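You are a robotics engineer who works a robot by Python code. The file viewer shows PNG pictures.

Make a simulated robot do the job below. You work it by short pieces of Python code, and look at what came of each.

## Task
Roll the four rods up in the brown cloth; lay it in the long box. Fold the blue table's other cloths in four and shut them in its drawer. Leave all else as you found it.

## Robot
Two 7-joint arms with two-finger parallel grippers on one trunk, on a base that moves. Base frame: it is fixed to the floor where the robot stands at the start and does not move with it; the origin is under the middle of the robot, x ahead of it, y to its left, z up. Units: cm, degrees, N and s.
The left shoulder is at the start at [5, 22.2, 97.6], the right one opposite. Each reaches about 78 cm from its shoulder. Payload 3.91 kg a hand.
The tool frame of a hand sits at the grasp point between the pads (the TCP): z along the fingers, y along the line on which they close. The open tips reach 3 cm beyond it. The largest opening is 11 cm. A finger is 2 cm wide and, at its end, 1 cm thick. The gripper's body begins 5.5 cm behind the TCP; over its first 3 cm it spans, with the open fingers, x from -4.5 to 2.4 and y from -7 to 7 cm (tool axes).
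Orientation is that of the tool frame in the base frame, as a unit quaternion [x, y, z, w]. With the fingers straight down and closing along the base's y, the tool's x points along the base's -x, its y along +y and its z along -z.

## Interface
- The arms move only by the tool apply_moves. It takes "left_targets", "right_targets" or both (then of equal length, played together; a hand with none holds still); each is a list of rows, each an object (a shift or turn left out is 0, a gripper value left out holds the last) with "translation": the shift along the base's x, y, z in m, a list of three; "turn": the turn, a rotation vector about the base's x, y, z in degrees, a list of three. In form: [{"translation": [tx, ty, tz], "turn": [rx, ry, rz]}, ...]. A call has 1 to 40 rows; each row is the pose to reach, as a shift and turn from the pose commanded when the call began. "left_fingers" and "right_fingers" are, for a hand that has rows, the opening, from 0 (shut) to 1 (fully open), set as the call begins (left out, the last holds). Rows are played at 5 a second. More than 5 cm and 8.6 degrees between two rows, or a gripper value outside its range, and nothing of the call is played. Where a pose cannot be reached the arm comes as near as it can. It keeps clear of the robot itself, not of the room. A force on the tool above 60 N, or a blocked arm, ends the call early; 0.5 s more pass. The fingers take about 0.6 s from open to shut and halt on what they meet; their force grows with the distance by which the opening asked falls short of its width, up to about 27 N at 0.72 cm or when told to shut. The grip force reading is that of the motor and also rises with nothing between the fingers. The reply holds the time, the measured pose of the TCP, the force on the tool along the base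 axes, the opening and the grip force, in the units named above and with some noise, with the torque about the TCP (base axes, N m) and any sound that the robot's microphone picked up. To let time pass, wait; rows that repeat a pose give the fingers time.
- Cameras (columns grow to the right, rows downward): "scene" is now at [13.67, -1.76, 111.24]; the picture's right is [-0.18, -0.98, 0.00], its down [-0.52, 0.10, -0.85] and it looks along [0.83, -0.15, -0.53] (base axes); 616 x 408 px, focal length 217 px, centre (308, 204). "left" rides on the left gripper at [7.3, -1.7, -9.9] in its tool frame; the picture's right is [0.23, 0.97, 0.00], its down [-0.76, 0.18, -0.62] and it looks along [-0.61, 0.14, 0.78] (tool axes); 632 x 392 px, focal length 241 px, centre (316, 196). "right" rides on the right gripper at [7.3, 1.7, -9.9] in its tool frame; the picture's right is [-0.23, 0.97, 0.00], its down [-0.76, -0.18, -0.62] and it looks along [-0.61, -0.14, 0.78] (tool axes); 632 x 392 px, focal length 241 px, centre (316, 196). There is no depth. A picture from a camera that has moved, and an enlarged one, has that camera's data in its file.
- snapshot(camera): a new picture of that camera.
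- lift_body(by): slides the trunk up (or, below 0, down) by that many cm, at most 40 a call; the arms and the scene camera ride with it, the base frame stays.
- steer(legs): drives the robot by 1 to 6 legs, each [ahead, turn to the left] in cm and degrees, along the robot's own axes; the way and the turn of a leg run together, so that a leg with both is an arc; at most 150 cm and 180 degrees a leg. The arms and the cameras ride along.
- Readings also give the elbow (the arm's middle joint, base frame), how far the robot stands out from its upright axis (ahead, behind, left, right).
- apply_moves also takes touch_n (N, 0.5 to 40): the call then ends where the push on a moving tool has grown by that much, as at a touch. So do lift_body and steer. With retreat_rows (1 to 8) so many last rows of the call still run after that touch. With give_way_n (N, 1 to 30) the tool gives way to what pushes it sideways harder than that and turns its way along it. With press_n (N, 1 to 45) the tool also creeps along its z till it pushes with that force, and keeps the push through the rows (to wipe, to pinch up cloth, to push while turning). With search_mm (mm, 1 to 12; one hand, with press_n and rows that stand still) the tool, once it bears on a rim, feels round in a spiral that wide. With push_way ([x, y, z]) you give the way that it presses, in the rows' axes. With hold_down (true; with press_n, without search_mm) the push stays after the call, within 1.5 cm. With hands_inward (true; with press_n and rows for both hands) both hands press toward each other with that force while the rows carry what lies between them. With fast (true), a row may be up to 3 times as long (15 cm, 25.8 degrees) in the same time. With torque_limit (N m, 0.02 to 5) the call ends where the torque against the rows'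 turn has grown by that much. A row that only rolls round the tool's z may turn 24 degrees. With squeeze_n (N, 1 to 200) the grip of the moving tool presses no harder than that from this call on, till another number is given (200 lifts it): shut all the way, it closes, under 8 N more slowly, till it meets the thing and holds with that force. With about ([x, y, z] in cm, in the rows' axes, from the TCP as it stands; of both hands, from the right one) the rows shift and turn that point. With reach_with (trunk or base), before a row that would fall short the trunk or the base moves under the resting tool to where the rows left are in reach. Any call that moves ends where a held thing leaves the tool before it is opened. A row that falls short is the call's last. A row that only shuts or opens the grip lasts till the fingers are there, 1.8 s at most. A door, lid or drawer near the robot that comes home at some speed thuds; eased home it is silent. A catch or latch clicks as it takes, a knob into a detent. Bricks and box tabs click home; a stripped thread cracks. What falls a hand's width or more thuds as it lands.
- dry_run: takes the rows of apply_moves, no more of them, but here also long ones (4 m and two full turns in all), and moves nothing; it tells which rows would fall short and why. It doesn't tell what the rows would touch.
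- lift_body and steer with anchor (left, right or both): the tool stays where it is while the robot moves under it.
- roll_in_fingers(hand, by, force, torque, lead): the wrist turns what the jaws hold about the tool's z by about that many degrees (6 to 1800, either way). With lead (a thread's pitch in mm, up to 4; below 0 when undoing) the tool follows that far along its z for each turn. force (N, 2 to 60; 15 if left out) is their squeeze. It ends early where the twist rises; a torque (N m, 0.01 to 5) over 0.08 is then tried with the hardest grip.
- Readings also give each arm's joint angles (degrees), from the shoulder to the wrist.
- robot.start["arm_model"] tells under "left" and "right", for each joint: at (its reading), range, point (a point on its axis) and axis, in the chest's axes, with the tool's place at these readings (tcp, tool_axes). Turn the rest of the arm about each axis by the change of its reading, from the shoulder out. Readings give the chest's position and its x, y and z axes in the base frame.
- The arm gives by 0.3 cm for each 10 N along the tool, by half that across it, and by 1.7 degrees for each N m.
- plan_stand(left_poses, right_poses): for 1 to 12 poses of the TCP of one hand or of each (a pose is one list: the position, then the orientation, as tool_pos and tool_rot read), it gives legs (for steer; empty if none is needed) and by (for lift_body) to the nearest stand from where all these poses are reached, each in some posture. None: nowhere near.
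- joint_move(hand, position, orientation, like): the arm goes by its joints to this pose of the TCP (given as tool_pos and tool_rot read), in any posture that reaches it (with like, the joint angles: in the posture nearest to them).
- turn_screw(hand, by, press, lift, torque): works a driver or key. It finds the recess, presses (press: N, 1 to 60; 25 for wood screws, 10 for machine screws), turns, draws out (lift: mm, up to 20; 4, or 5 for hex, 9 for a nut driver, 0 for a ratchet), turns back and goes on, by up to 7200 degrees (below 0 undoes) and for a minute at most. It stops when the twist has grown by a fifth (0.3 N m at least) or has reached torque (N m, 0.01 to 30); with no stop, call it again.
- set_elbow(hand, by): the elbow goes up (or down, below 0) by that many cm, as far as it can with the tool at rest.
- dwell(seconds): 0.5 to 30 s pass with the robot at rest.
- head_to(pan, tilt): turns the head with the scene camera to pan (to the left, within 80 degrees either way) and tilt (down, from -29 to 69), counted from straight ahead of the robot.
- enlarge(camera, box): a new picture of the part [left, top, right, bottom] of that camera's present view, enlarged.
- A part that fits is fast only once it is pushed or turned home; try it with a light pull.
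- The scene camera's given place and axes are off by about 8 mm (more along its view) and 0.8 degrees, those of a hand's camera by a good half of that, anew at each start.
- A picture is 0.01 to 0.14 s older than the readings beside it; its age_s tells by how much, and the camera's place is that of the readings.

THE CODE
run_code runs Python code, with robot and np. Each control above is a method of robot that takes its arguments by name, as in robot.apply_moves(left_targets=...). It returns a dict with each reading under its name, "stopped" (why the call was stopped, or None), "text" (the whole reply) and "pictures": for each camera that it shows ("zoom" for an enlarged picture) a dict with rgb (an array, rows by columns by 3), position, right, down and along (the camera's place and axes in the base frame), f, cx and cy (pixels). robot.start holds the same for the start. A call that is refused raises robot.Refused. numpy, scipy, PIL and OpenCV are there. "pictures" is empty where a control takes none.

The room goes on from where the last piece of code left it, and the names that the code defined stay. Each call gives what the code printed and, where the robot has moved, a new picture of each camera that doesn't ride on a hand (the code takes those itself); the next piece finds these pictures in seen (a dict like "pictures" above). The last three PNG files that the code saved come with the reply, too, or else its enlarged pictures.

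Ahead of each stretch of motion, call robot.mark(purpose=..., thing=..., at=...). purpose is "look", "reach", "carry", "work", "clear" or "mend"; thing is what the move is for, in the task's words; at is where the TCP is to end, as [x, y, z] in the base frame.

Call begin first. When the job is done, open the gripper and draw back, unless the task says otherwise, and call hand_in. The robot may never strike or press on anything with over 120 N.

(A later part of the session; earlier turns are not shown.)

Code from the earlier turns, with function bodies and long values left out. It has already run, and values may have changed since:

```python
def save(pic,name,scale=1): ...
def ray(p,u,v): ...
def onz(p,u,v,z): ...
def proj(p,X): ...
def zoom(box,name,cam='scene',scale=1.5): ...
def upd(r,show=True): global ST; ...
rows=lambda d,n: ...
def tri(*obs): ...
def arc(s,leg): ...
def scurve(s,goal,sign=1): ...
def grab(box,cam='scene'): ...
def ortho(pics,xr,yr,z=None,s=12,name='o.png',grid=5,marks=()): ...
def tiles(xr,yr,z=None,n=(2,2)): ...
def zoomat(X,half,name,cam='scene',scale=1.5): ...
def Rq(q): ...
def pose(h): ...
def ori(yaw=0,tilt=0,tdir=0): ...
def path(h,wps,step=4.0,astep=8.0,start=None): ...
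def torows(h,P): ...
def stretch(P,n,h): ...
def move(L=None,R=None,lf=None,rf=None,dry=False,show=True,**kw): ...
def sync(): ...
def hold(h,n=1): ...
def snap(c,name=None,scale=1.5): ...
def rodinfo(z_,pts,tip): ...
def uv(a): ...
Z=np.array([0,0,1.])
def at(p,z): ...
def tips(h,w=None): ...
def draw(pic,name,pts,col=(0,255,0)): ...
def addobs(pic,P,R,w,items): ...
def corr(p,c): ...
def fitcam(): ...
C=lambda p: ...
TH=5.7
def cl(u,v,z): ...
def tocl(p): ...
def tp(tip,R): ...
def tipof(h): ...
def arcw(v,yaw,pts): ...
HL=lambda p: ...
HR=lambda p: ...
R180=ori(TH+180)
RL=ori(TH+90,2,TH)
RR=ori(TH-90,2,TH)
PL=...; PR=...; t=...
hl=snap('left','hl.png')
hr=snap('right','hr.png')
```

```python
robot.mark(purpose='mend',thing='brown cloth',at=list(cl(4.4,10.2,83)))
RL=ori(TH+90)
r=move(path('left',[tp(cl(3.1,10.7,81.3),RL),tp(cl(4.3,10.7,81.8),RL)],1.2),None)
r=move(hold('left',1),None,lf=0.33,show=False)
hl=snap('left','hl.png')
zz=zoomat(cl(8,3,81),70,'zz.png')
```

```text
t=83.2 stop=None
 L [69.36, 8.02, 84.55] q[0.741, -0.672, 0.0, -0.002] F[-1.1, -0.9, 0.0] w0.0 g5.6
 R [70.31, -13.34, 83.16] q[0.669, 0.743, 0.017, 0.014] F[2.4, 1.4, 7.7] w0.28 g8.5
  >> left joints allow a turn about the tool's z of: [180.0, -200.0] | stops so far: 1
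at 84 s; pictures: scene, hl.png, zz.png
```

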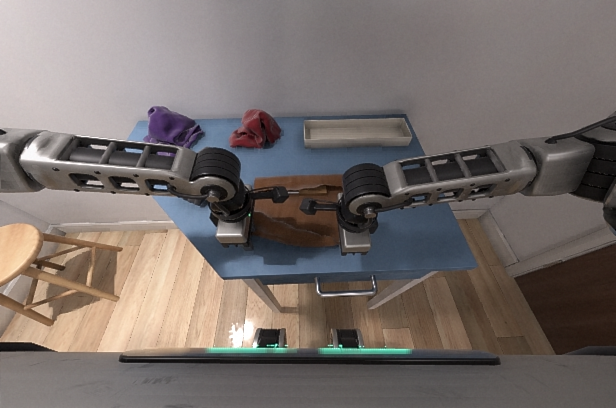

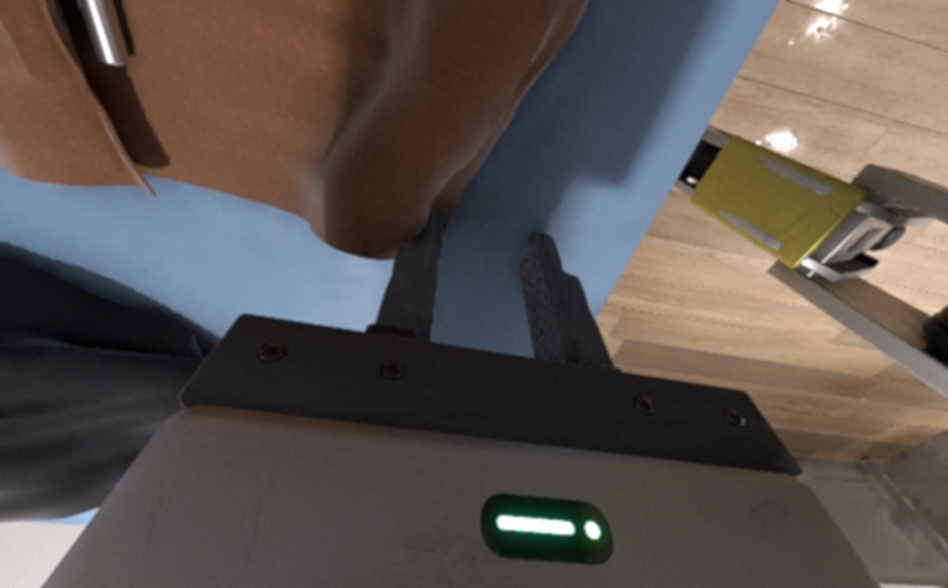

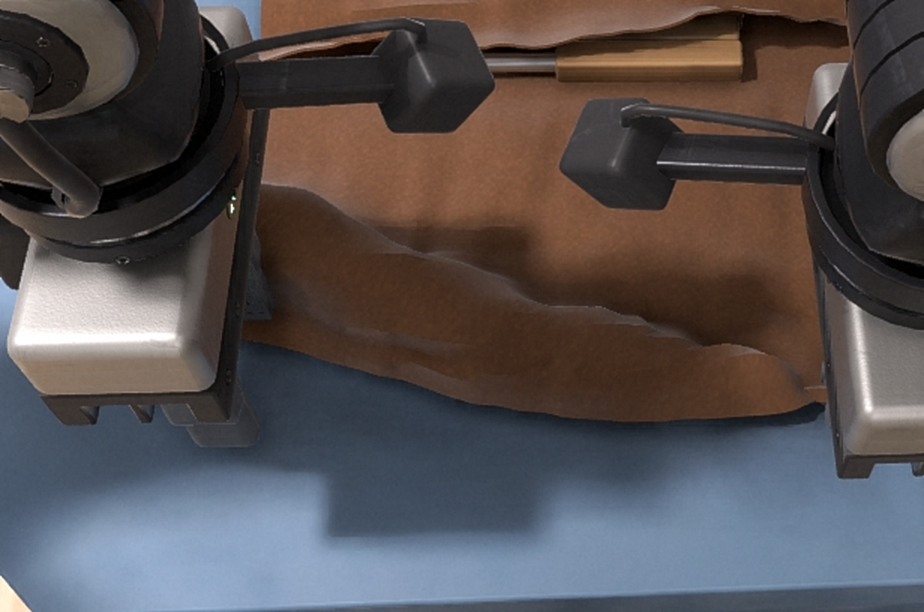

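```python
for q in [(445,222),(462,195),(480,165),(520,105)]: print('edge',tocl(onz(HL(hl),*q,80.3)))
print('S',tocl(onz(C(zz),245,339,80.3)),tocl(onz(C(zz),330,362,80.3)))
for z in (81.5,82.5): print('hump',tocl(onz(HL(hl),370,258,z)),tocl(onz(HL(hl),320,165,z)))
print(tocl(onz(HL(hl),305,222,80.3)))
```

```text
edge [ 6.19 11.06 80.3 ]
edge [ 5.71  9.69 80.3 ]
edge [ 5.26  8.33 80.3 ]
edge [ 4.36  5.96 80.3 ]
S [ 6.11 10.98 80.3 ] [ 5.12  7.85 80.3 ]
hump [ 9.06 12.81 81.5 ] [10.96  9.17 81.5 ]
hump [ 8.85 12.09 82.5 ] [10.61  8.73 82.5 ]
[12.14 12.4  80.3 ]
at 84 s; pictures: none, as the robot has not moved
```

```python
r=move(path('left',[tp(cl(4.7,10.5,80.25),RL)],0.8),None,show=False)
r=move(hold('left',1)+path('left',[tp(cl(0.6,10.7,80.2),RL)],0.8),None,press_n=4)
r=move(path('left',[tp(cl(0.6,10.7,81.6),RL),tp(cl(3.3,10.7,81.9),RL)],1.5),None)
hl=snap('left','hl.png')
zz=zoomat(cl(8,3,81),70,'zz.png')
```

```text
t=86.9 stop=None
 L [65.74, 7.66, 83.16] q[0.741, -0.672, -0.001, 0.0] F[1.7, 2.8, 7.2] w3.6 g0.6
 R [70.31, -13.35, 83.16] q[0.669, 0.743, 0.017, 0.014] F[2.5, 1.5, 7.1] w0.28 g9.0
  >> left joints allow a turn about the tool's z of: [190.0, -200.0] | stops so far: 1
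t=87.9 stop=None
 L [68.33, 7.89, 84.75] q[0.741, -0.672, -0.002, -0.001] F[-1.2, 0.4, 0.2] w3.6 g0.2
 R [70.31, -13.35, 83.16] q[0.669, 0.743, 0.017, 0.014] F[2.7, 1.5, 7.3] w0.28 g8.9
  >> left joints allow a turn about the tool's z of: [180.0, -200.0] | stops so far: 1
at 88 s; pictures: scene, hl.png, zz.png
```

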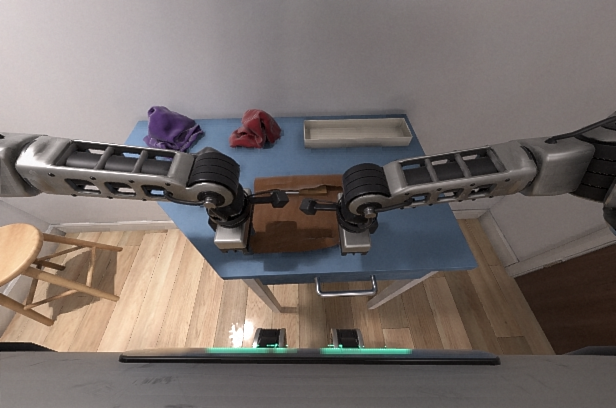

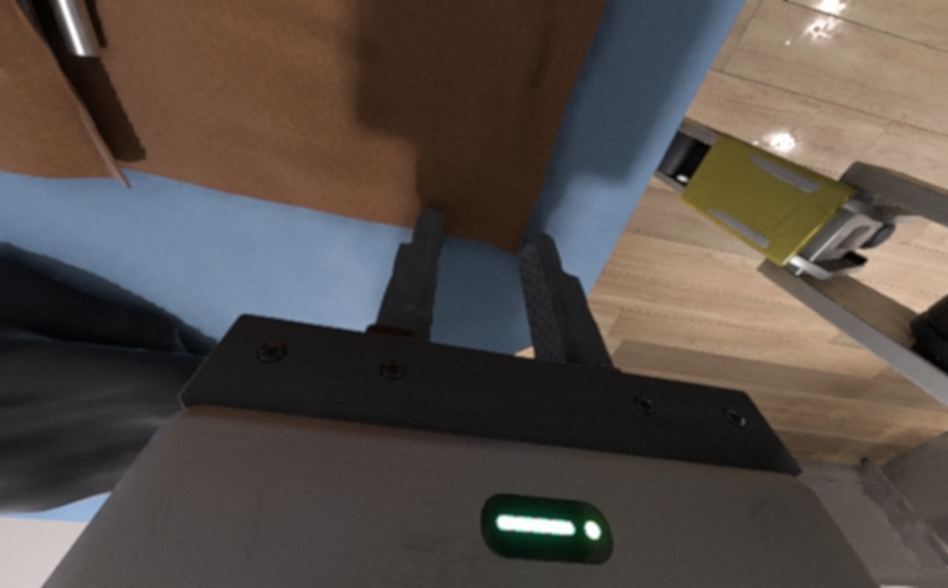

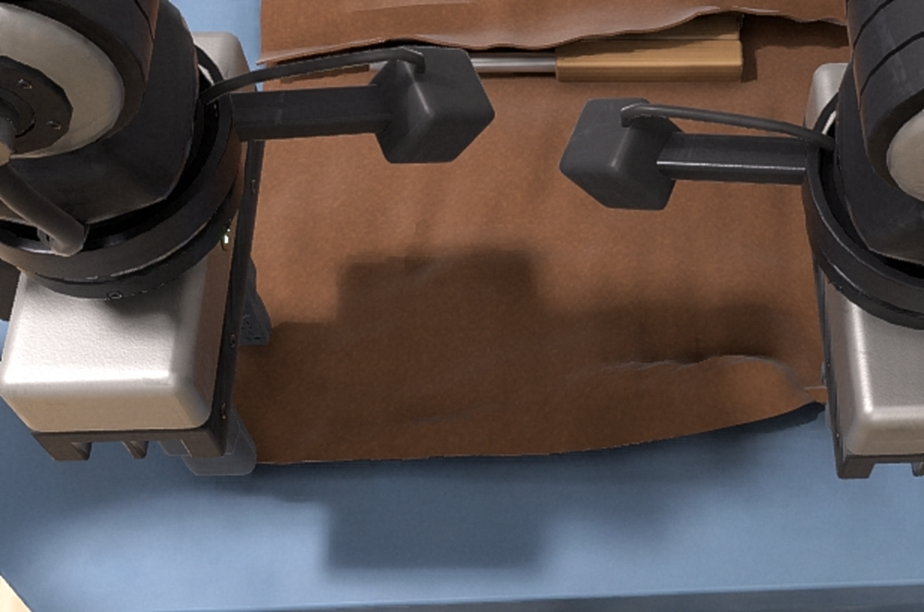

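```python
e=tocl(onz(HL(hl),525,225,80.25)); print(e,tocl(onz(HL(hl),516,253,80.25)))
uc=e[0]+0.6+1.8
r=move(path('left',[tp(cl(uc,10.5,80.25),RL)],1),None,lf=0.31,show=False)
r=move(hold('left',2),None,press_n=7)
r=move(hold('left',3),None,lf=0,press_n=7,squeeze_n=7.5)
hl=snap('left','hl.png')
zz=zoomat(cl(12,0,81),90,'zz.png')
```

```text
[ 1.69 10.51 80.25] [ 1.66 11.99 80.25]
t=89.2 stop=None
 L [69.1, 7.73, 83.17] q[0.743, -0.67, -0.001, -0.001] F[-2.1, 2.5, 6.0] w3.28 g0.1
 R [70.31, -13.35, 83.16] q[0.67, 0.742, 0.017, 0.014] F[2.7, 1.5, 7.5] w0.28 g8.4
  >> left joints allow a turn about the tool's z of: [180.0, -210.0] | stops so far: 1
t=92.0 stop=None
 L [69.18, 7.71, 83.16] q[0.743, -0.67, 0.001, 0.001] F[-1.5, 1.7, 7.4] w0.28 g9.1
 R [70.3, -13.35, 83.16] q[0.67, 0.742, 0.018, 0.014] F[2.8, 1.8, 7.3] w0.28 g9.2
  >> left joints allow a turn about the tool's z of: [180.0, -210.0] | stops so far: 1
at 92 s; pictures: scene, hl.png, zz.png
```

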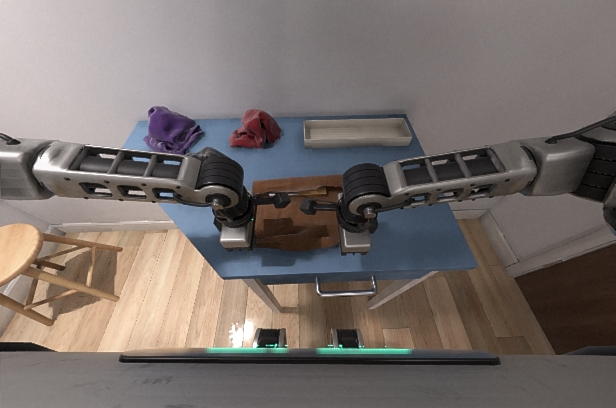

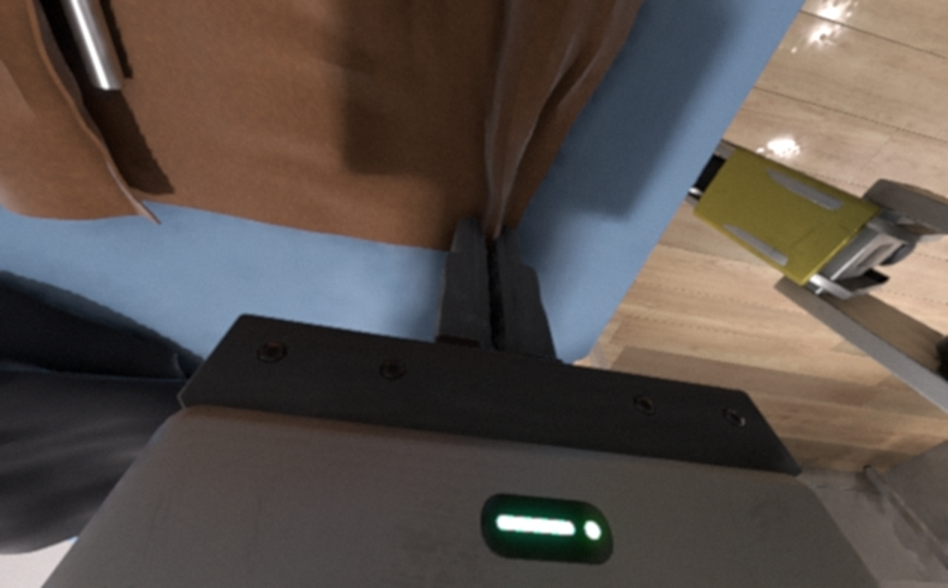

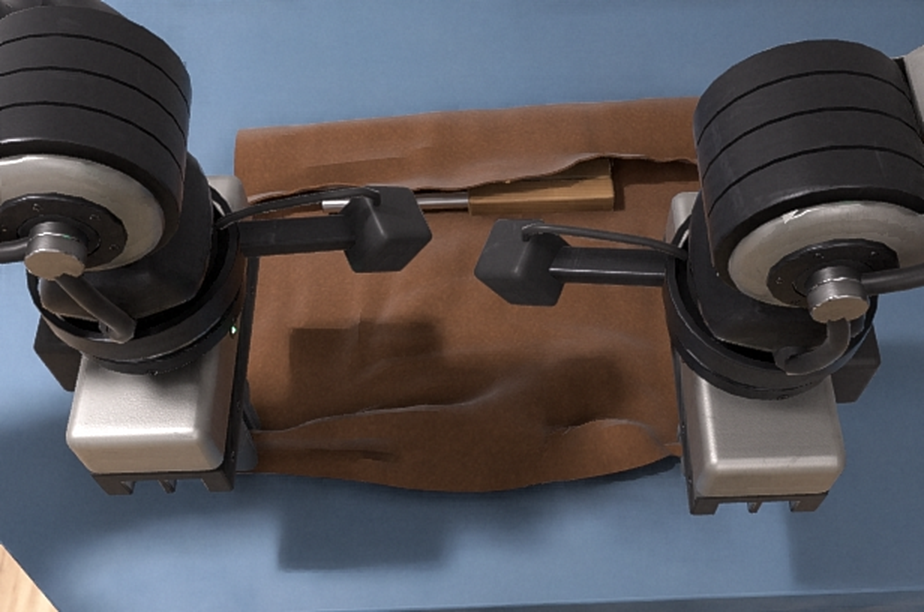

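```python
a=tocl(onz(C(zz),325,206,80.9)); b=tocl(onz(C(zz),613,210,80.3)); c=tocl(onz(C(zz),470,214,80.3)); print(a,b,c)
print('bight',tocl(onz(C(zz),240,130,81.2)),tocl(onz(C(zz),690,97,81.2)))
sync(); tl=tocl(tipof('left')); tr=tocl(tipof('right')); print(tl,tr)
def hinge(v): return c[0]+(b[0]-c[0])/(b[1]-c[1])*(v-c[1])
def arc2(t,yaw,v):
    h=hinge(t[1]); L=h-t[0]; out=[]; print('hinge',round(h,2),'L',round(L,2))
    for a in (10,24,40,56,72,90):
        out.append((h-(L-0.3)*np.cos(np.radians(a)),80.3+(L-0.3)*np.sin(np.radians(a)),0))
    for a,tl_ in ((108,3),(126,5),(144,7),(162,9),(176,10)):
        out.append((h-(L-1.9)*np.cos(np.radians(a)),82.0+(L-1.9)*np.sin(np.radians(a)),tl_))
    out.append((h+L-2.0,81.3,10))
    return [tp(cl(u,v,z),ori(yaw,t_,TH+180))+(4,) for u,z,t_ in out]
PL=path('left',arc2(tl,TH+90,10.5)); PR=path('right',arc2(tr,TH-90,-10.6))
t=move(PL,PR,dry=True)
if 'every row' in t:
    robot.mark(purpose='work',thing='brown cloth',at=list(PR[-1][0]))
    r=move(PL,PR,lf=0,rf=0,squeeze_n=20)
    hl=snap('left','hl.png');hr=snap('right','hr.png')
    zz=zoomat(cl(20,0,81),70,'zz.png')
```

```text
[17.01  7.23 80.9 ] [16.76 -7.61 80.3 ] [16.72 -0.19 80.3 ]
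bight [21.94 12.05 81.2 ] [ 23.56 -12.27  81.2 ]
[ 4.09 10.45 80.16] [  3.25 -10.6   80.16]
hinge 16.66 L 12.57
hinge 16.78 L 13.53
dry 13 rows: right hand would fall short: row 12, 13 (row 12: the arm is stretched; short by 0.6 cm and 0.0 degrees; the last pose is in reach with the trunk moved by -5.0 cm; with reach_with the robot looks for a place from which the rows are in reach)
at 92 s; pictures: scene
```

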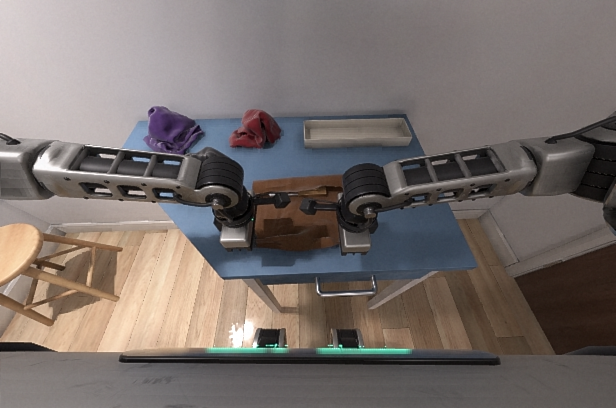

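```python
def arc2(t,yaw,v):
    h=hinge(t[1]); L=h-t[0]; out=[]
    for a in (10,24,40,56,72,90):
        out.append((h-(L-0.3)*np.cos(np.radians(a)),80.3+(L-0.3)*np.sin(np.radians(a)),0))
    for a,tl_ in ((108,2),(126,3),(144,4),(162,4),(176,4)):
        out.append((h-(L-1.9)*np.cos(np.radians(a)),82.0+(L-1.9)*np.sin(np.radians(a)),tl_))
    out.append((h+L-2.1,81.2,4))
    return [tp(cl(u,v,z),ori(yaw,t_,TH+180))+(4,) for u,z,t_ in out]
PL=path('left',arc2(tl,TH+90,10.5)); PR=path('right',arc2(tr,TH-90,-10.6))
t=move(PL,PR,dry=True)
if 'every row' in t:
    robot.mark(purpose='work',thing='brown cloth',at=list(PR[-1][0]))
    r=move(PL,PR,lf=0,rf=0,squeeze_n=20)
    hl=snap('left','hl.png');hr=snap('right','hr.png')
    zz=zoomat(cl(20,0,81),70,'zz.png')
```

```text
dry 13 rows: every row is in reach
t=95.1 stop=None
 L [92.25, 10.12, 84.0] q[0.741, -0.671, -0.026, 0.022] F[0.5, 0.3, 2.3] w0.28 g15.3
 R [95.36, -10.92, 83.93] q[0.671, 0.741, -0.032, -0.025] F[0.5, 1.3, -0.2] w0.24 g16.0
  >> left joints allow a turn about the tool's z of: [120.0, -220.0] | right joints allow a turn about the tool's z of: [230.0, -110.0] | stops so far: 1
at 95 s; pictures: scene, hl.png, hr.png, zz.png
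```

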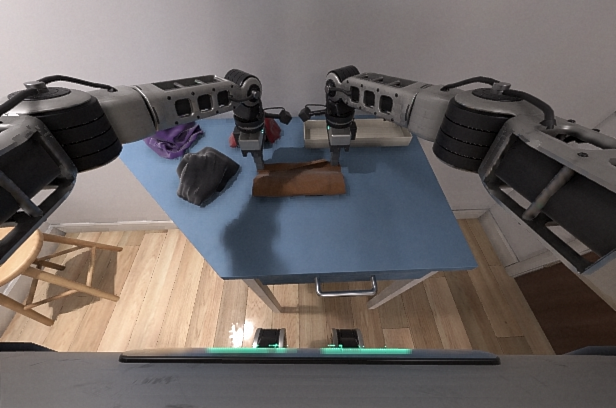

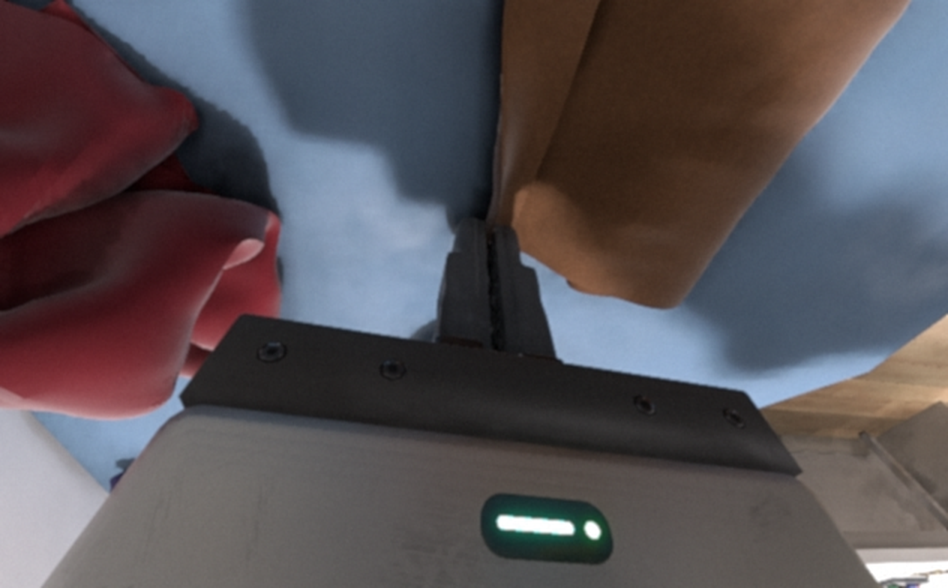

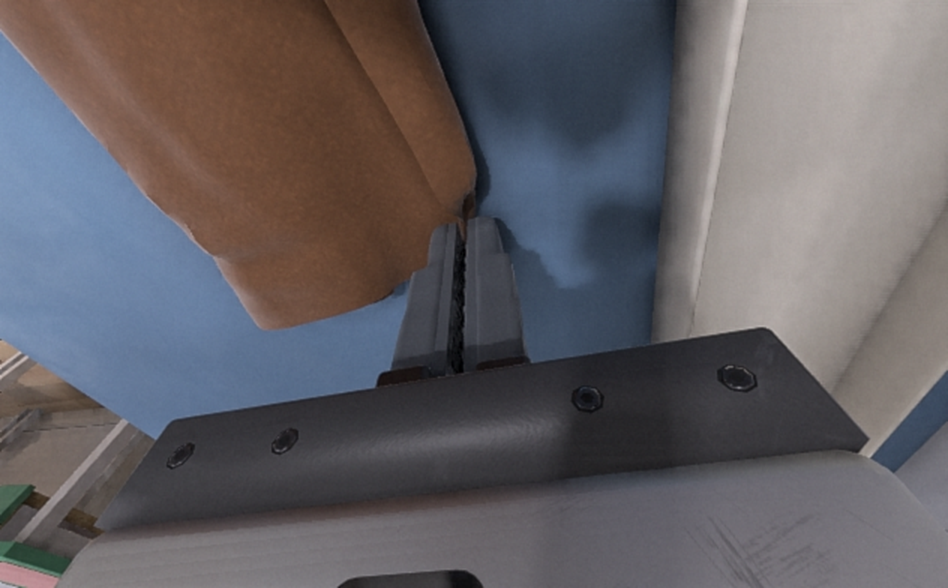

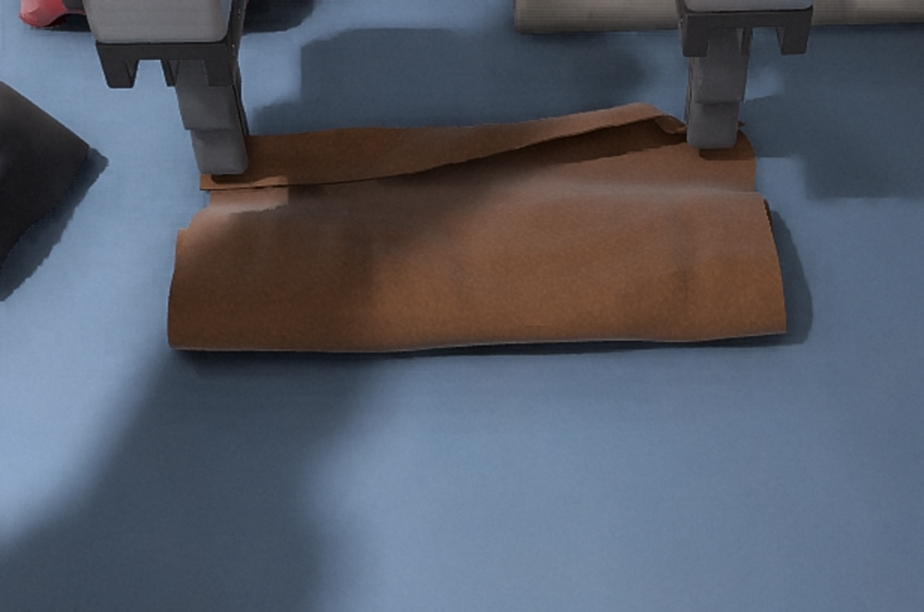

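```python
sync(); tl=tocl(tipof('left')); tr=tocl(tipof('right')); print(tl,tr)
robot.mark(purpose='clear',thing='brown cloth',at=list(cl(24,-10.6,87)))
r=move(hold('left',2),hold('right',2),lf=0.2,rf=0.2,show=False)
PL=path('left',[tp(cl(tl[0],10.5,84.5),ori(TH+90))+(2,),tp(cl(tl[0]-3,11.5,85.5),ori(TH+90))]); PR=path('right',[tp(cl(tr[0],-10.6,84.5),ori(TH-90))+(2,),tp(cl(tr[0]-3,-11.5,85.5),ori(TH-90))])
r=move(PL,PR)
hl=snap('left','hl.png');hr=snap('right','hr.png')
zz=zoomat(cl(22,0,81),70,'zz.png')
```

```text
[27.08 10.59 81.01] [ 28.05 -10.7   80.94]
t=96.9 stop=None
 L [88.92, 10.71, 88.46] q[0.742, -0.67, 0.001, 0.002] F[0.8, 0.5, -0.9] w2.16 g0.1
 R [92.33, -12.15, 88.52] q[0.671, 0.741, 0.003, 0.0] F[1.0, 0.2, 0.4] w2.16 g0.0
  >> left joints allow a turn about the tool's z of: [130.0, -210.0] | right joints allow a turn about the tool's z of: [210.0, -130.0] | stops so far: 1
at 97 s; pictures: scene, hl.png, hr.png, zz.png
```

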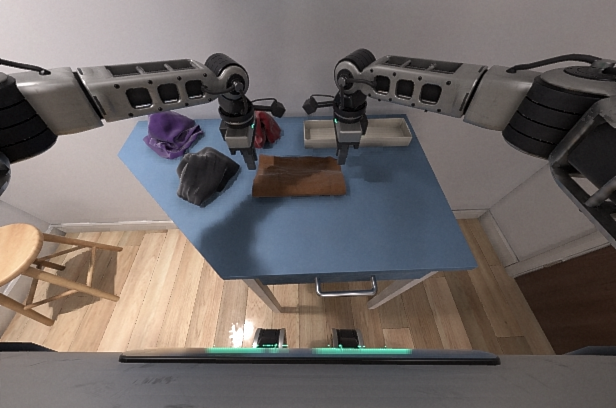

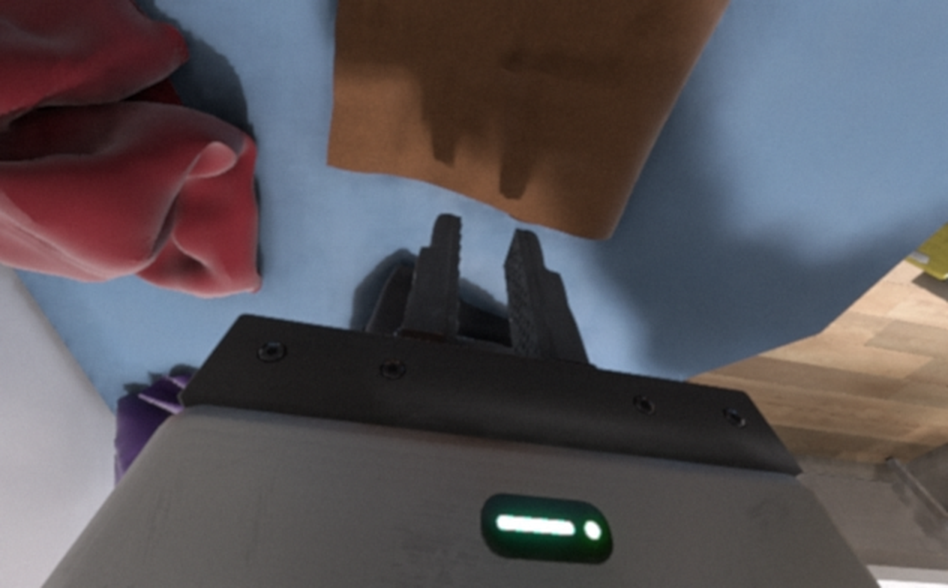

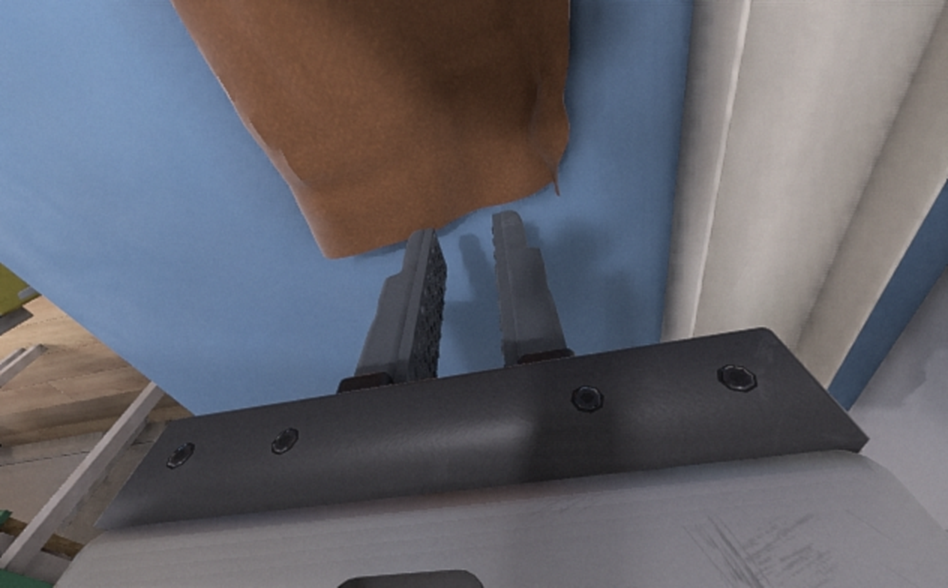

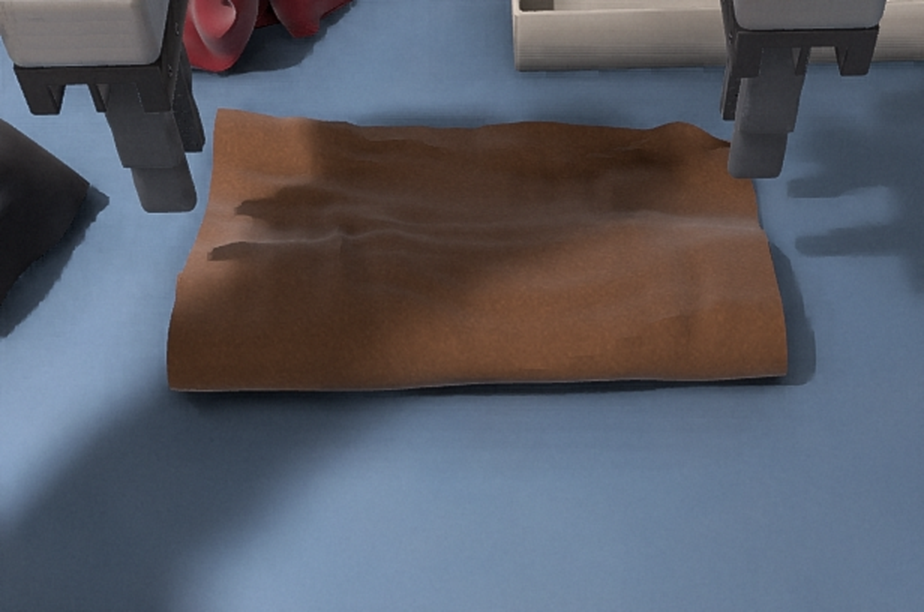

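```python
for n,q,z in [('nearL',(170,385),80.9),('nearM',(530,380),80.9),('nearR',(787,374),80.9),('farR',(765,232),81.3),('farL',(180,285),81.0),('tailL',(218,110),80.5),('tailM',(520,123),80.5)]: print(n,tocl(onz(C(zz),*q,z)))
RR=ori(TH-90)
PR=path('right',[tp(cl(19.9,-2.2,84.5),RR),tp(cl(19.9,-2.2,80.65),RR)+(1.3,)])
PL=path('left',[tp(cl(14,24,94),ori(TH+130))])
PR=hold('right',1)+PR
t=move(PL,PR,dry=True)
if 'every row' in t:
    robot.mark(purpose='reach',thing='brown cloth',at=list(PR[-1][0]))
    r=move(PL,PR,rf=0.82)
    hr=snap('right','hr.png')
    zz=zoomat(cl(22,0,81),70,'zz.png')
```

```text
nearL [16.98 11.86 80.9 ]
nearM [16.81 -2.47 80.9 ]
nearR [ 16.81 -12.76  80.9 ]
farR [ 23.98 -12.66  81.3 ]
farL [22.03 11.99 81.  ]
tailL [32.84 11.52 80.5 ]
tailM [31.59 -2.4  80.5 ]
dry 7 rows: every row is in reach
t=98.8 stop=None
 L [77.71, 22.19, 97.0] q[0.927, -0.375, 0.003, 0.003] F[1.6, -0.3, -0.6] w2.16 g0.0
 R [86.17, -3.29, 83.62] q[0.671, 0.741, 0.001, 0.0] F[0.5, 1.4, 3.2] w9.08 g0.3
  >> left joints allow a turn about the tool's z of: [170.0, -170.0] | right joints allow a turn about the tool's z of: [220.0, -140.0] | stops so far: 1
at 99 s; pictures: scene, hr.png, zz.png
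```

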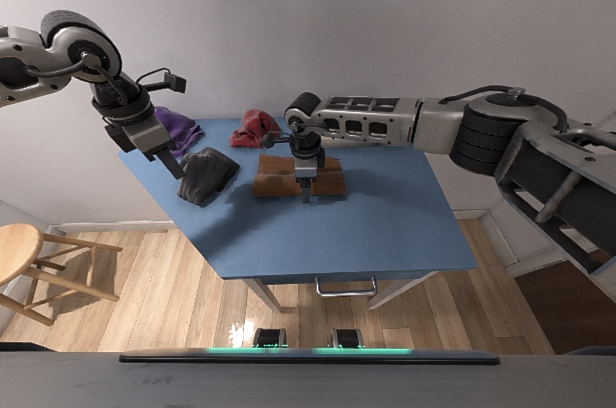

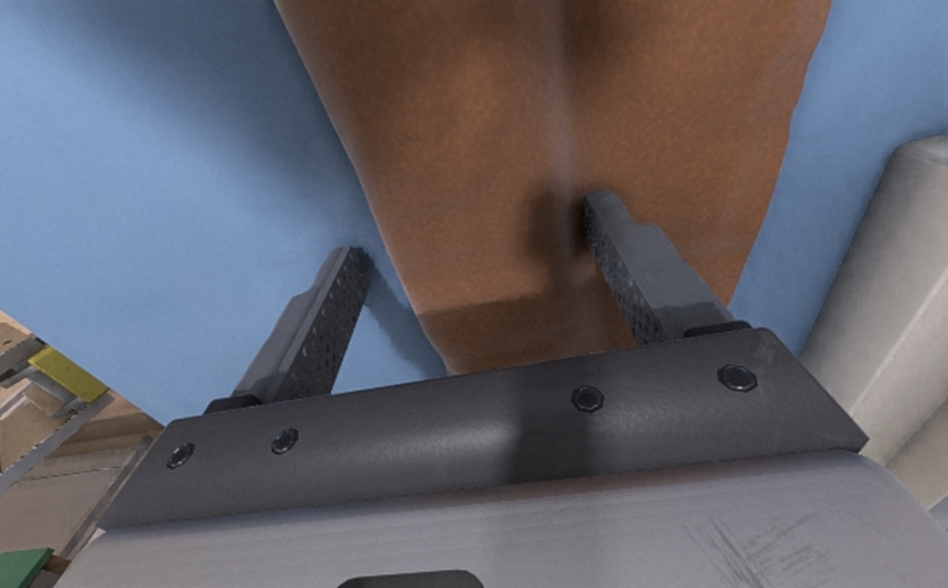

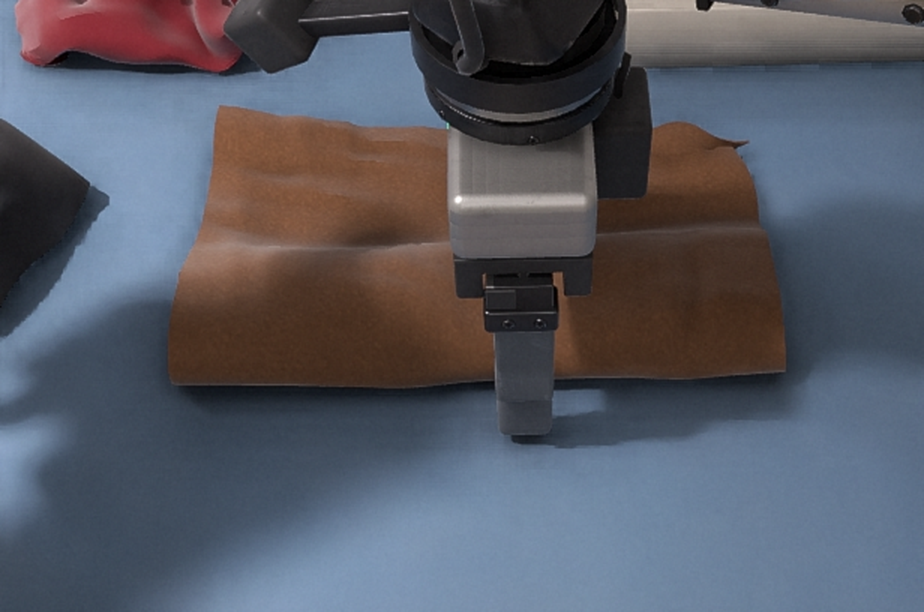

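```python
robot.mark(purpose='work',thing='brown cloth',at=list(cl(19.9,-2.2,83.5)))
r=move(None,[tp(cl(19.9,-2.2,80.5),RR)]*3,rf=0,squeeze_n=7.5)
r=move(None,hold('right',1),rf=0,squeeze_n=15)
hr=snap('right','hr.png')
zz=zoomat(cl(22,0,81),70,'zz.png')
```

```text
t=99.8 stop=None
 L [77.74, 22.17, 96.94] q[0.926, -0.377, 0.001, 0.003] F[1.3, -0.2, -0.7] w2.16 g0.0
 R [86.22, -3.29, 83.49] q[0.67, 0.742, 0.003, 0.001] F[0.6, 1.6, 1.9] w7.6 g0.0
  >> right joints allow a turn about the tool's z of: [220.0, -140.0] | stops so far: 1
t=100.6 stop=None
 L [77.74, 22.17, 96.95] q[0.926, -0.377, 0.001, 0.003] F[1.3, -0.2, -0.6] w2.16 g0.1
 R [86.18, -3.29, 83.52] q[0.67, 0.742, 0.003, 0.002] F[0.6, 0.6, 2.0] w5.68 g1.3
  >> right joints allow a turn about the tool's z of: [220.0, -140.0] | stops so far: 1
at 101 s; pictures: scene, hr.png, zz.png
```

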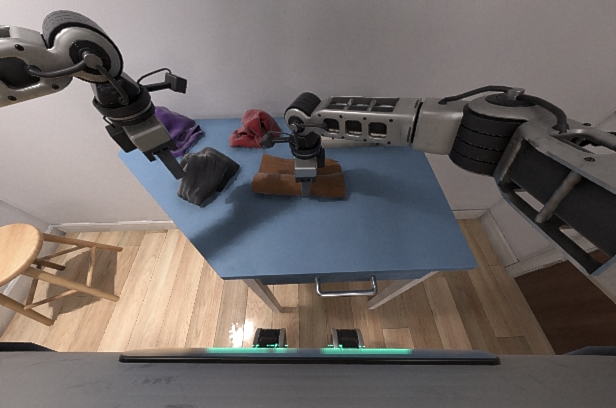

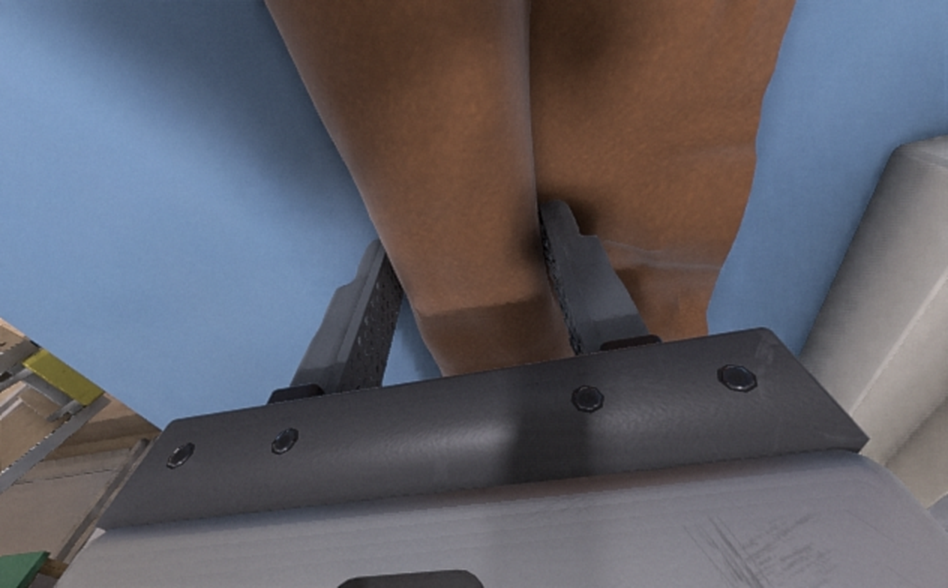

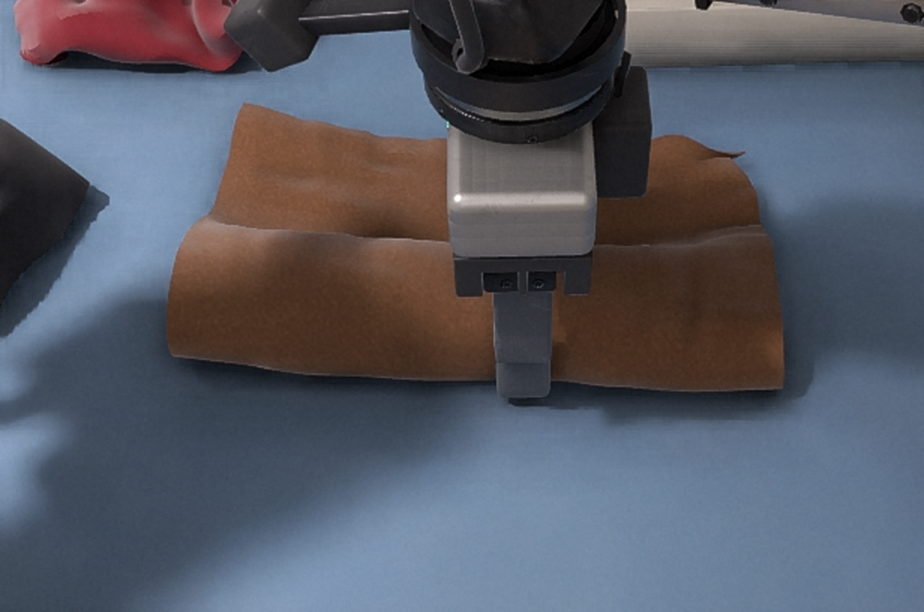

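```python
r=robot.snapshot(camera='right'); print(r['text'][:600])
zb2=zoomat([108,-18,82],65,'zb2.png')
for tilt in (22,26,30):
    R_=ori(TH-90,tilt,TH)
    print(tilt); move(None,path('right',[tp([100,-19.5,88],R_),tp([108,-19.6,82],R_)]),dry=True)
```

```text
taken
22
dry 9 rows: every row is in reach
26
dry 9 rows: every row is in reach
30
dry 9 rows: every row is in reach
at 103 s; pictures: scene, zb2.png
```

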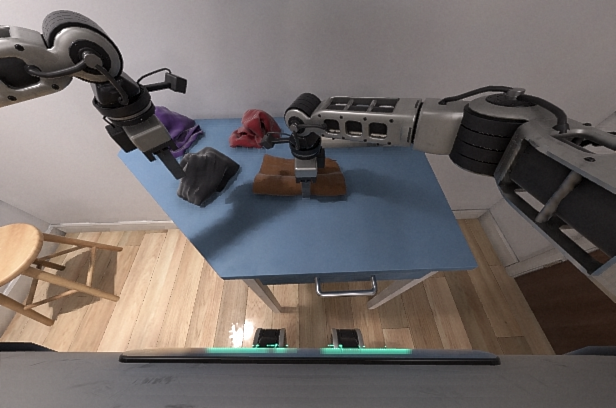

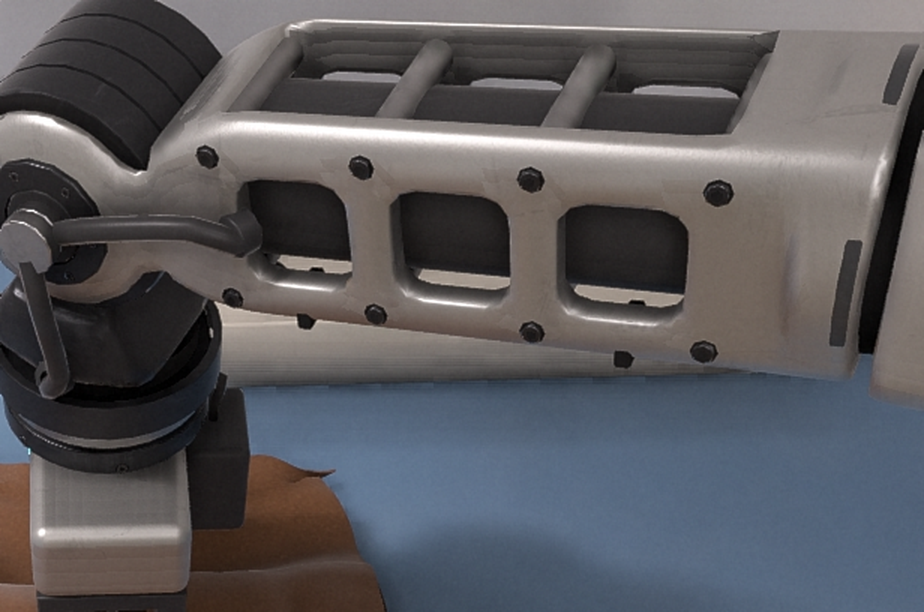

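```python
BC=np.array([108.0,-17.6,0]); BU=uv(6.2); BV=uv(96.2)
def bx(u,v,z): return BC+u*BU+v*BV+z*Z
for tilt in (14,18):
    R_=ori(6.2-90,tilt,6.2); move(None,path('right',[tp([100,-19.5,88],R_),tp(bx(0.3,-2.0,81.8),R_)]),dry=True)
robot.mark(purpose='carry',thing='brown cloth',at=list(bx(-1,-2,85)))
PR=path('right',[tp(cl(20.5,-2.2,83),RR)+(1.3,),tp(cl(22.5,-3.5,88),RR)+(2,),tp(bx(-11,-2.0,89),ori(6.2-90,8,6.2))+(3,)])
r=move(None,PR)
hr=snap('right','hr.png'); hl=snap('left','hl.png')
zz=zoomat(bx(-11,0,86),70,'zz.png')
```

```text
dry 9 rows: right hand would fall short: row 9 (row 9: the arm is stretched; short by 2.3 cm and 0.0 degrees; no clear posture reaches the last pose from here; it does with the base 10.0 cm ahead and 0.0 to the left; it does with the tool turned by [3.0, -30.0, 0.0] degrees about the base axes; with reach_with the robot looks for a place from which the rows are in reach)
dry 9 rows: right hand would fall short: row 9 (row 9: the arm is stretched; short by 0.8 cm and 0.0 degrees; the last pose is in reach with the trunk moved by -5.0 cm; with reach_with the robot looks for a place from which the rows are in reach)
t=106.3 stop=None
 L [77.75, 22.18, 96.94] q[0.926, -0.377, 0.001, 0.003] F[1.5, 0.2, -0.5] w2.16 g0.0
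 R [96.94, -20.89, 91.97] q[0.667, 0.742, 0.055, 0.046] F[0.4, 0.7, 0.0] w5.2 g15.1
  >> right joints allow a turn about the tool's z of: [220.0, -120.0] | stops so far: 1
at 106 s; pictures: scene, hr.png, hl.png, zz.png
```

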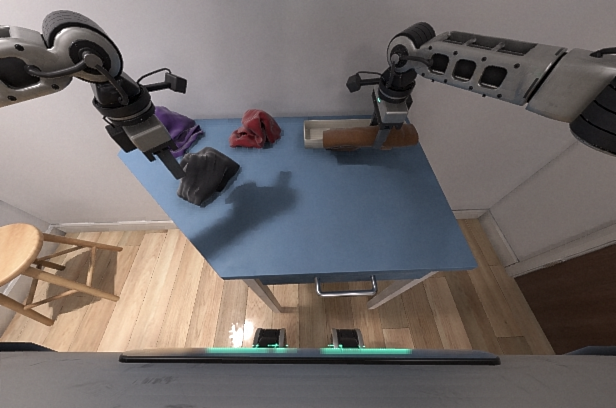

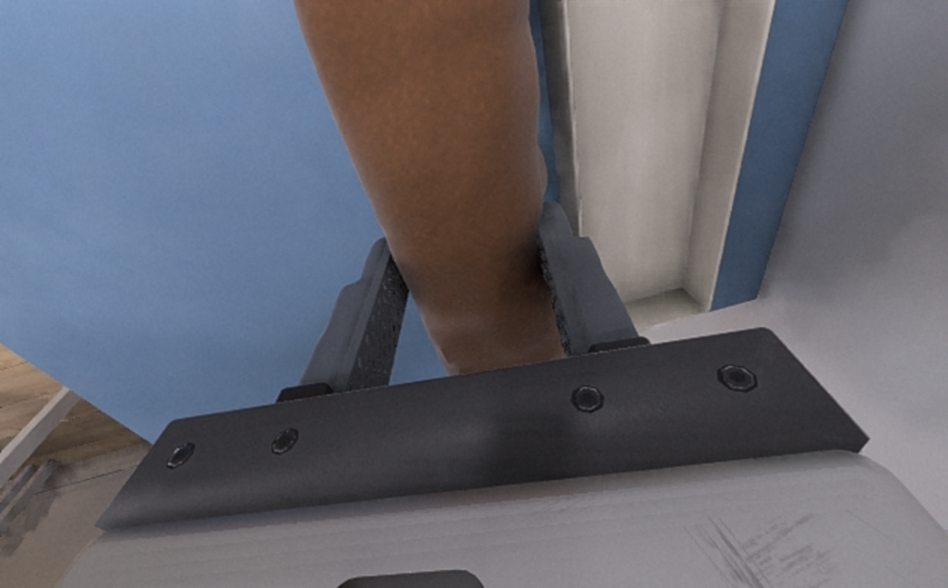

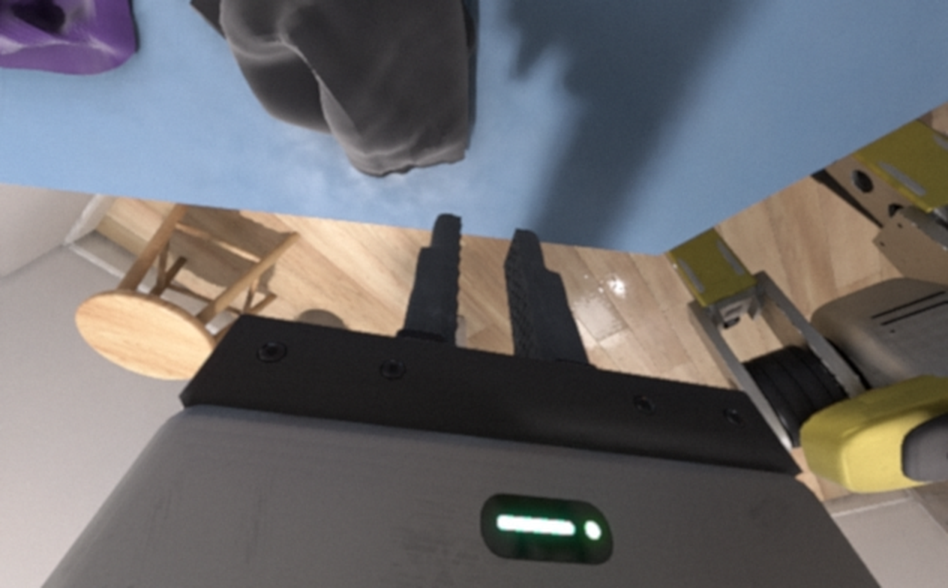

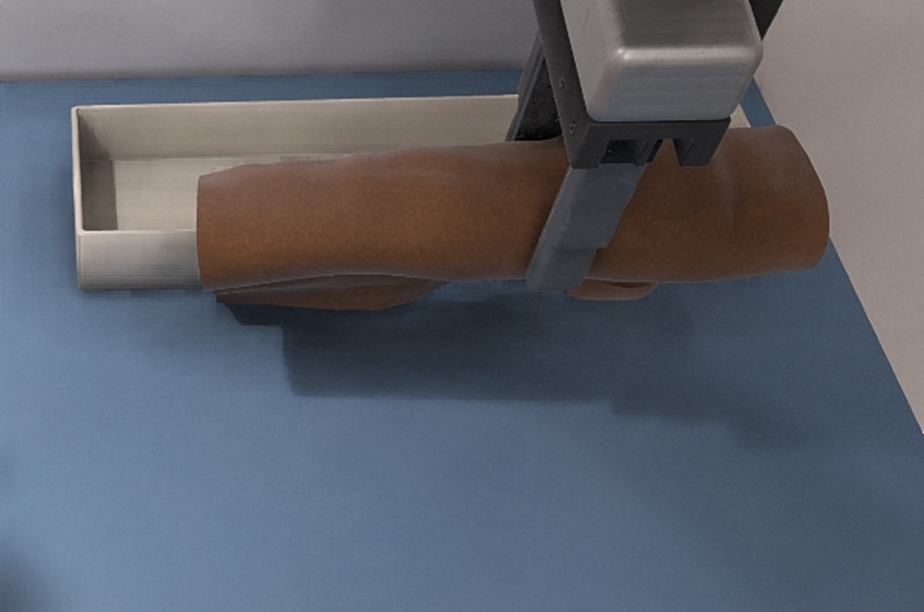

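```python
Rb=ori(6.2-90,22,6.2)
PR=path('right',[tp(bx(-7,-2.0,86.8),ori(6.2-90,15,6.2))+(2,),tp(bx(-3,-2.0,86.2),Rb)+(1.5,),tp(bx(0.5,-2.0,85.9),Rb)+(1.5,),tp(bx(0.5,-2.0,84.6),Rb)+(0.7,)])
t=move(None,PR,dry=True)
if 'every row' in t:
    r=move(None,PR)
    hr=snap('right','hr.png')
    zz=zoomat(bx(0,0,83),70,'zz.png')
```

```text
dry 11 rows: every row is in reach
t=109.0 stop=None
 L [77.76, 22.17, 96.94] q[0.926, -0.377, 0.001, 0.003] F[1.5, 0.5, -0.6] w2.16 g0.1
 R [107.65, -19.63, 87.33] q[0.656, 0.73, 0.141, 0.128] F[0.1, 0.5, -0.5] w5.24 g14.8
  >> right joints allow a turn about the tool's z of: [240.0, -100.0] | stops so far: 1
at 109 s; pictures: scene, hr.png, zz.png
```

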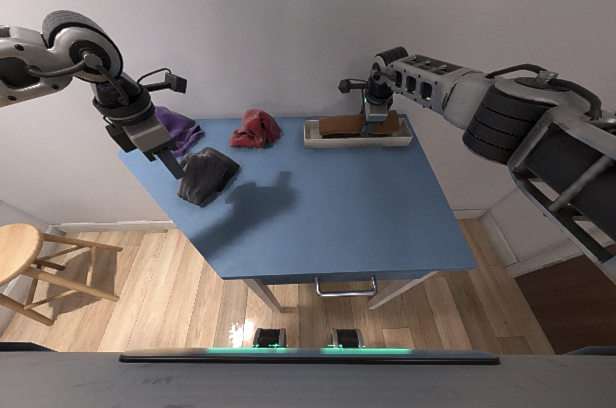

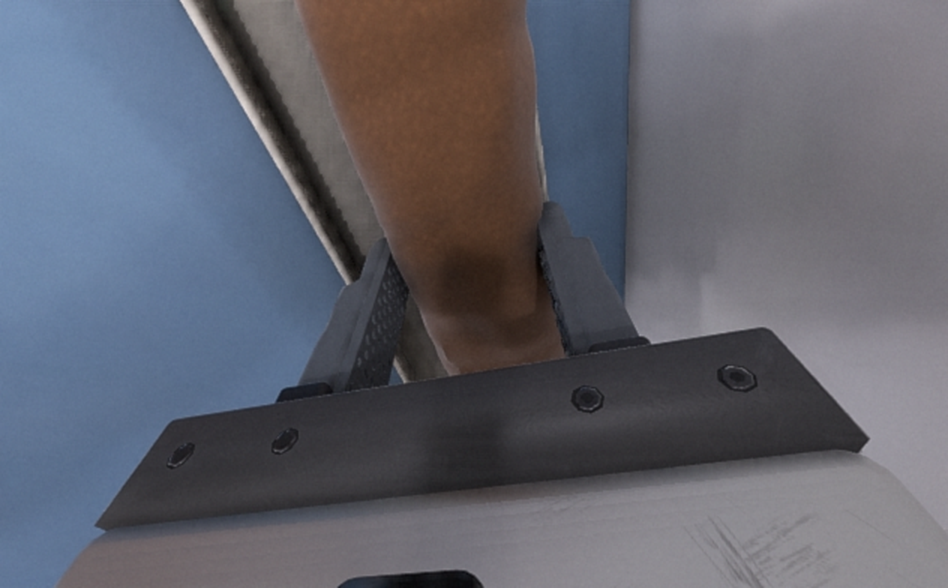

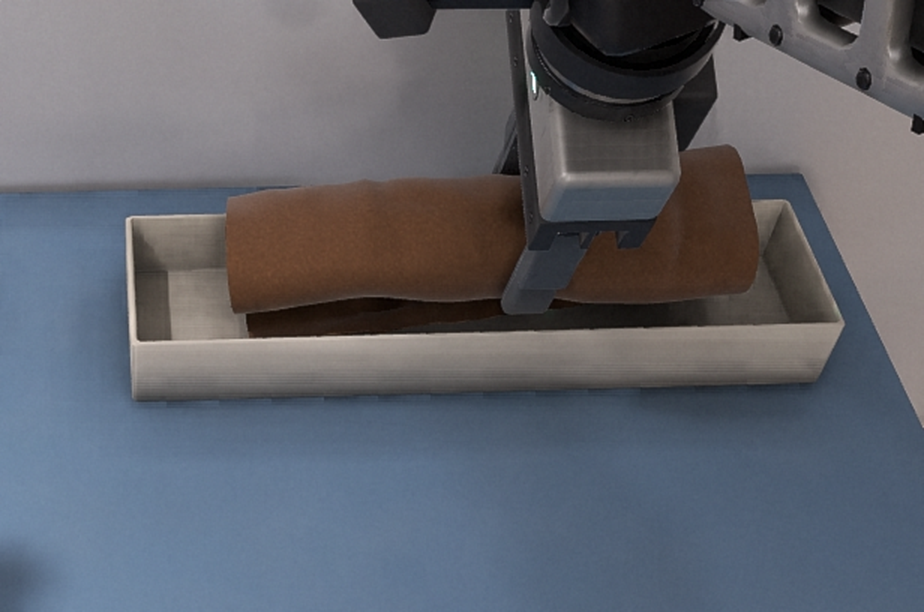

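```python
def tobx(p): return np.array([(p-BC)@BU,(p-BC)@BV,p[2]]).round(2)
for q in [(188,0),(345,275),(540,130),(547,195)]: print(tobx(onz(HR(hr),*q,83.65)))
for q in [(133,342),(842,323),(127,217),(786,201)]: print('S',tobx(onz(C(zz),*q,83.65)))
print('tail',tobx(onz(C(zz),247,337,80.5)),tobx(onz(C(zz),490,316,80.5)))
PR=path('right',[tp(bx(0.45,-2.0,82.8),Rb)],0.45)
t=move(None,PR,dry=True)
if 'every row' in t:
    r=move(None,PR,touch_n=6)
    hr=snap('right','hr.png')
    zz=zoomat(bx(0,0,83),70,'zz.png')
```

```text
[-4.62  7.03 83.65]
[-4.54 -1.75 83.65]
[ 4.76  0.92 83.65]
[ 4.75 -1.86 83.65]
S [-4.61 16.32 83.65]
S [ -4.54 -16.27  83.65]
S [ 4.51 16.35 83.65]
S [  4.55 -16.24  83.65]
tail [-0.71 10.67 80.5 ] [ 0.38 -1.45 80.5 ]
dry 5 rows: every row is in reach
t=110.5 stop=None
 L [77.75, 22.17, 96.95] q[0.926, -0.377, 0.001, 0.003] F[1.5, 0.4, -0.7] w2.16 g0.1
 R [107.58, -19.62, 85.57] q[0.656, 0.73, 0.141, 0.128] F[1.4, 1.0, 0.1] w5.24 g15.0
  >> right joints allow a turn about the tool's z of: [240.0, -100.0] | stops so far: 1
at 110 s; pictures: scene, hr.png, zz.png
```

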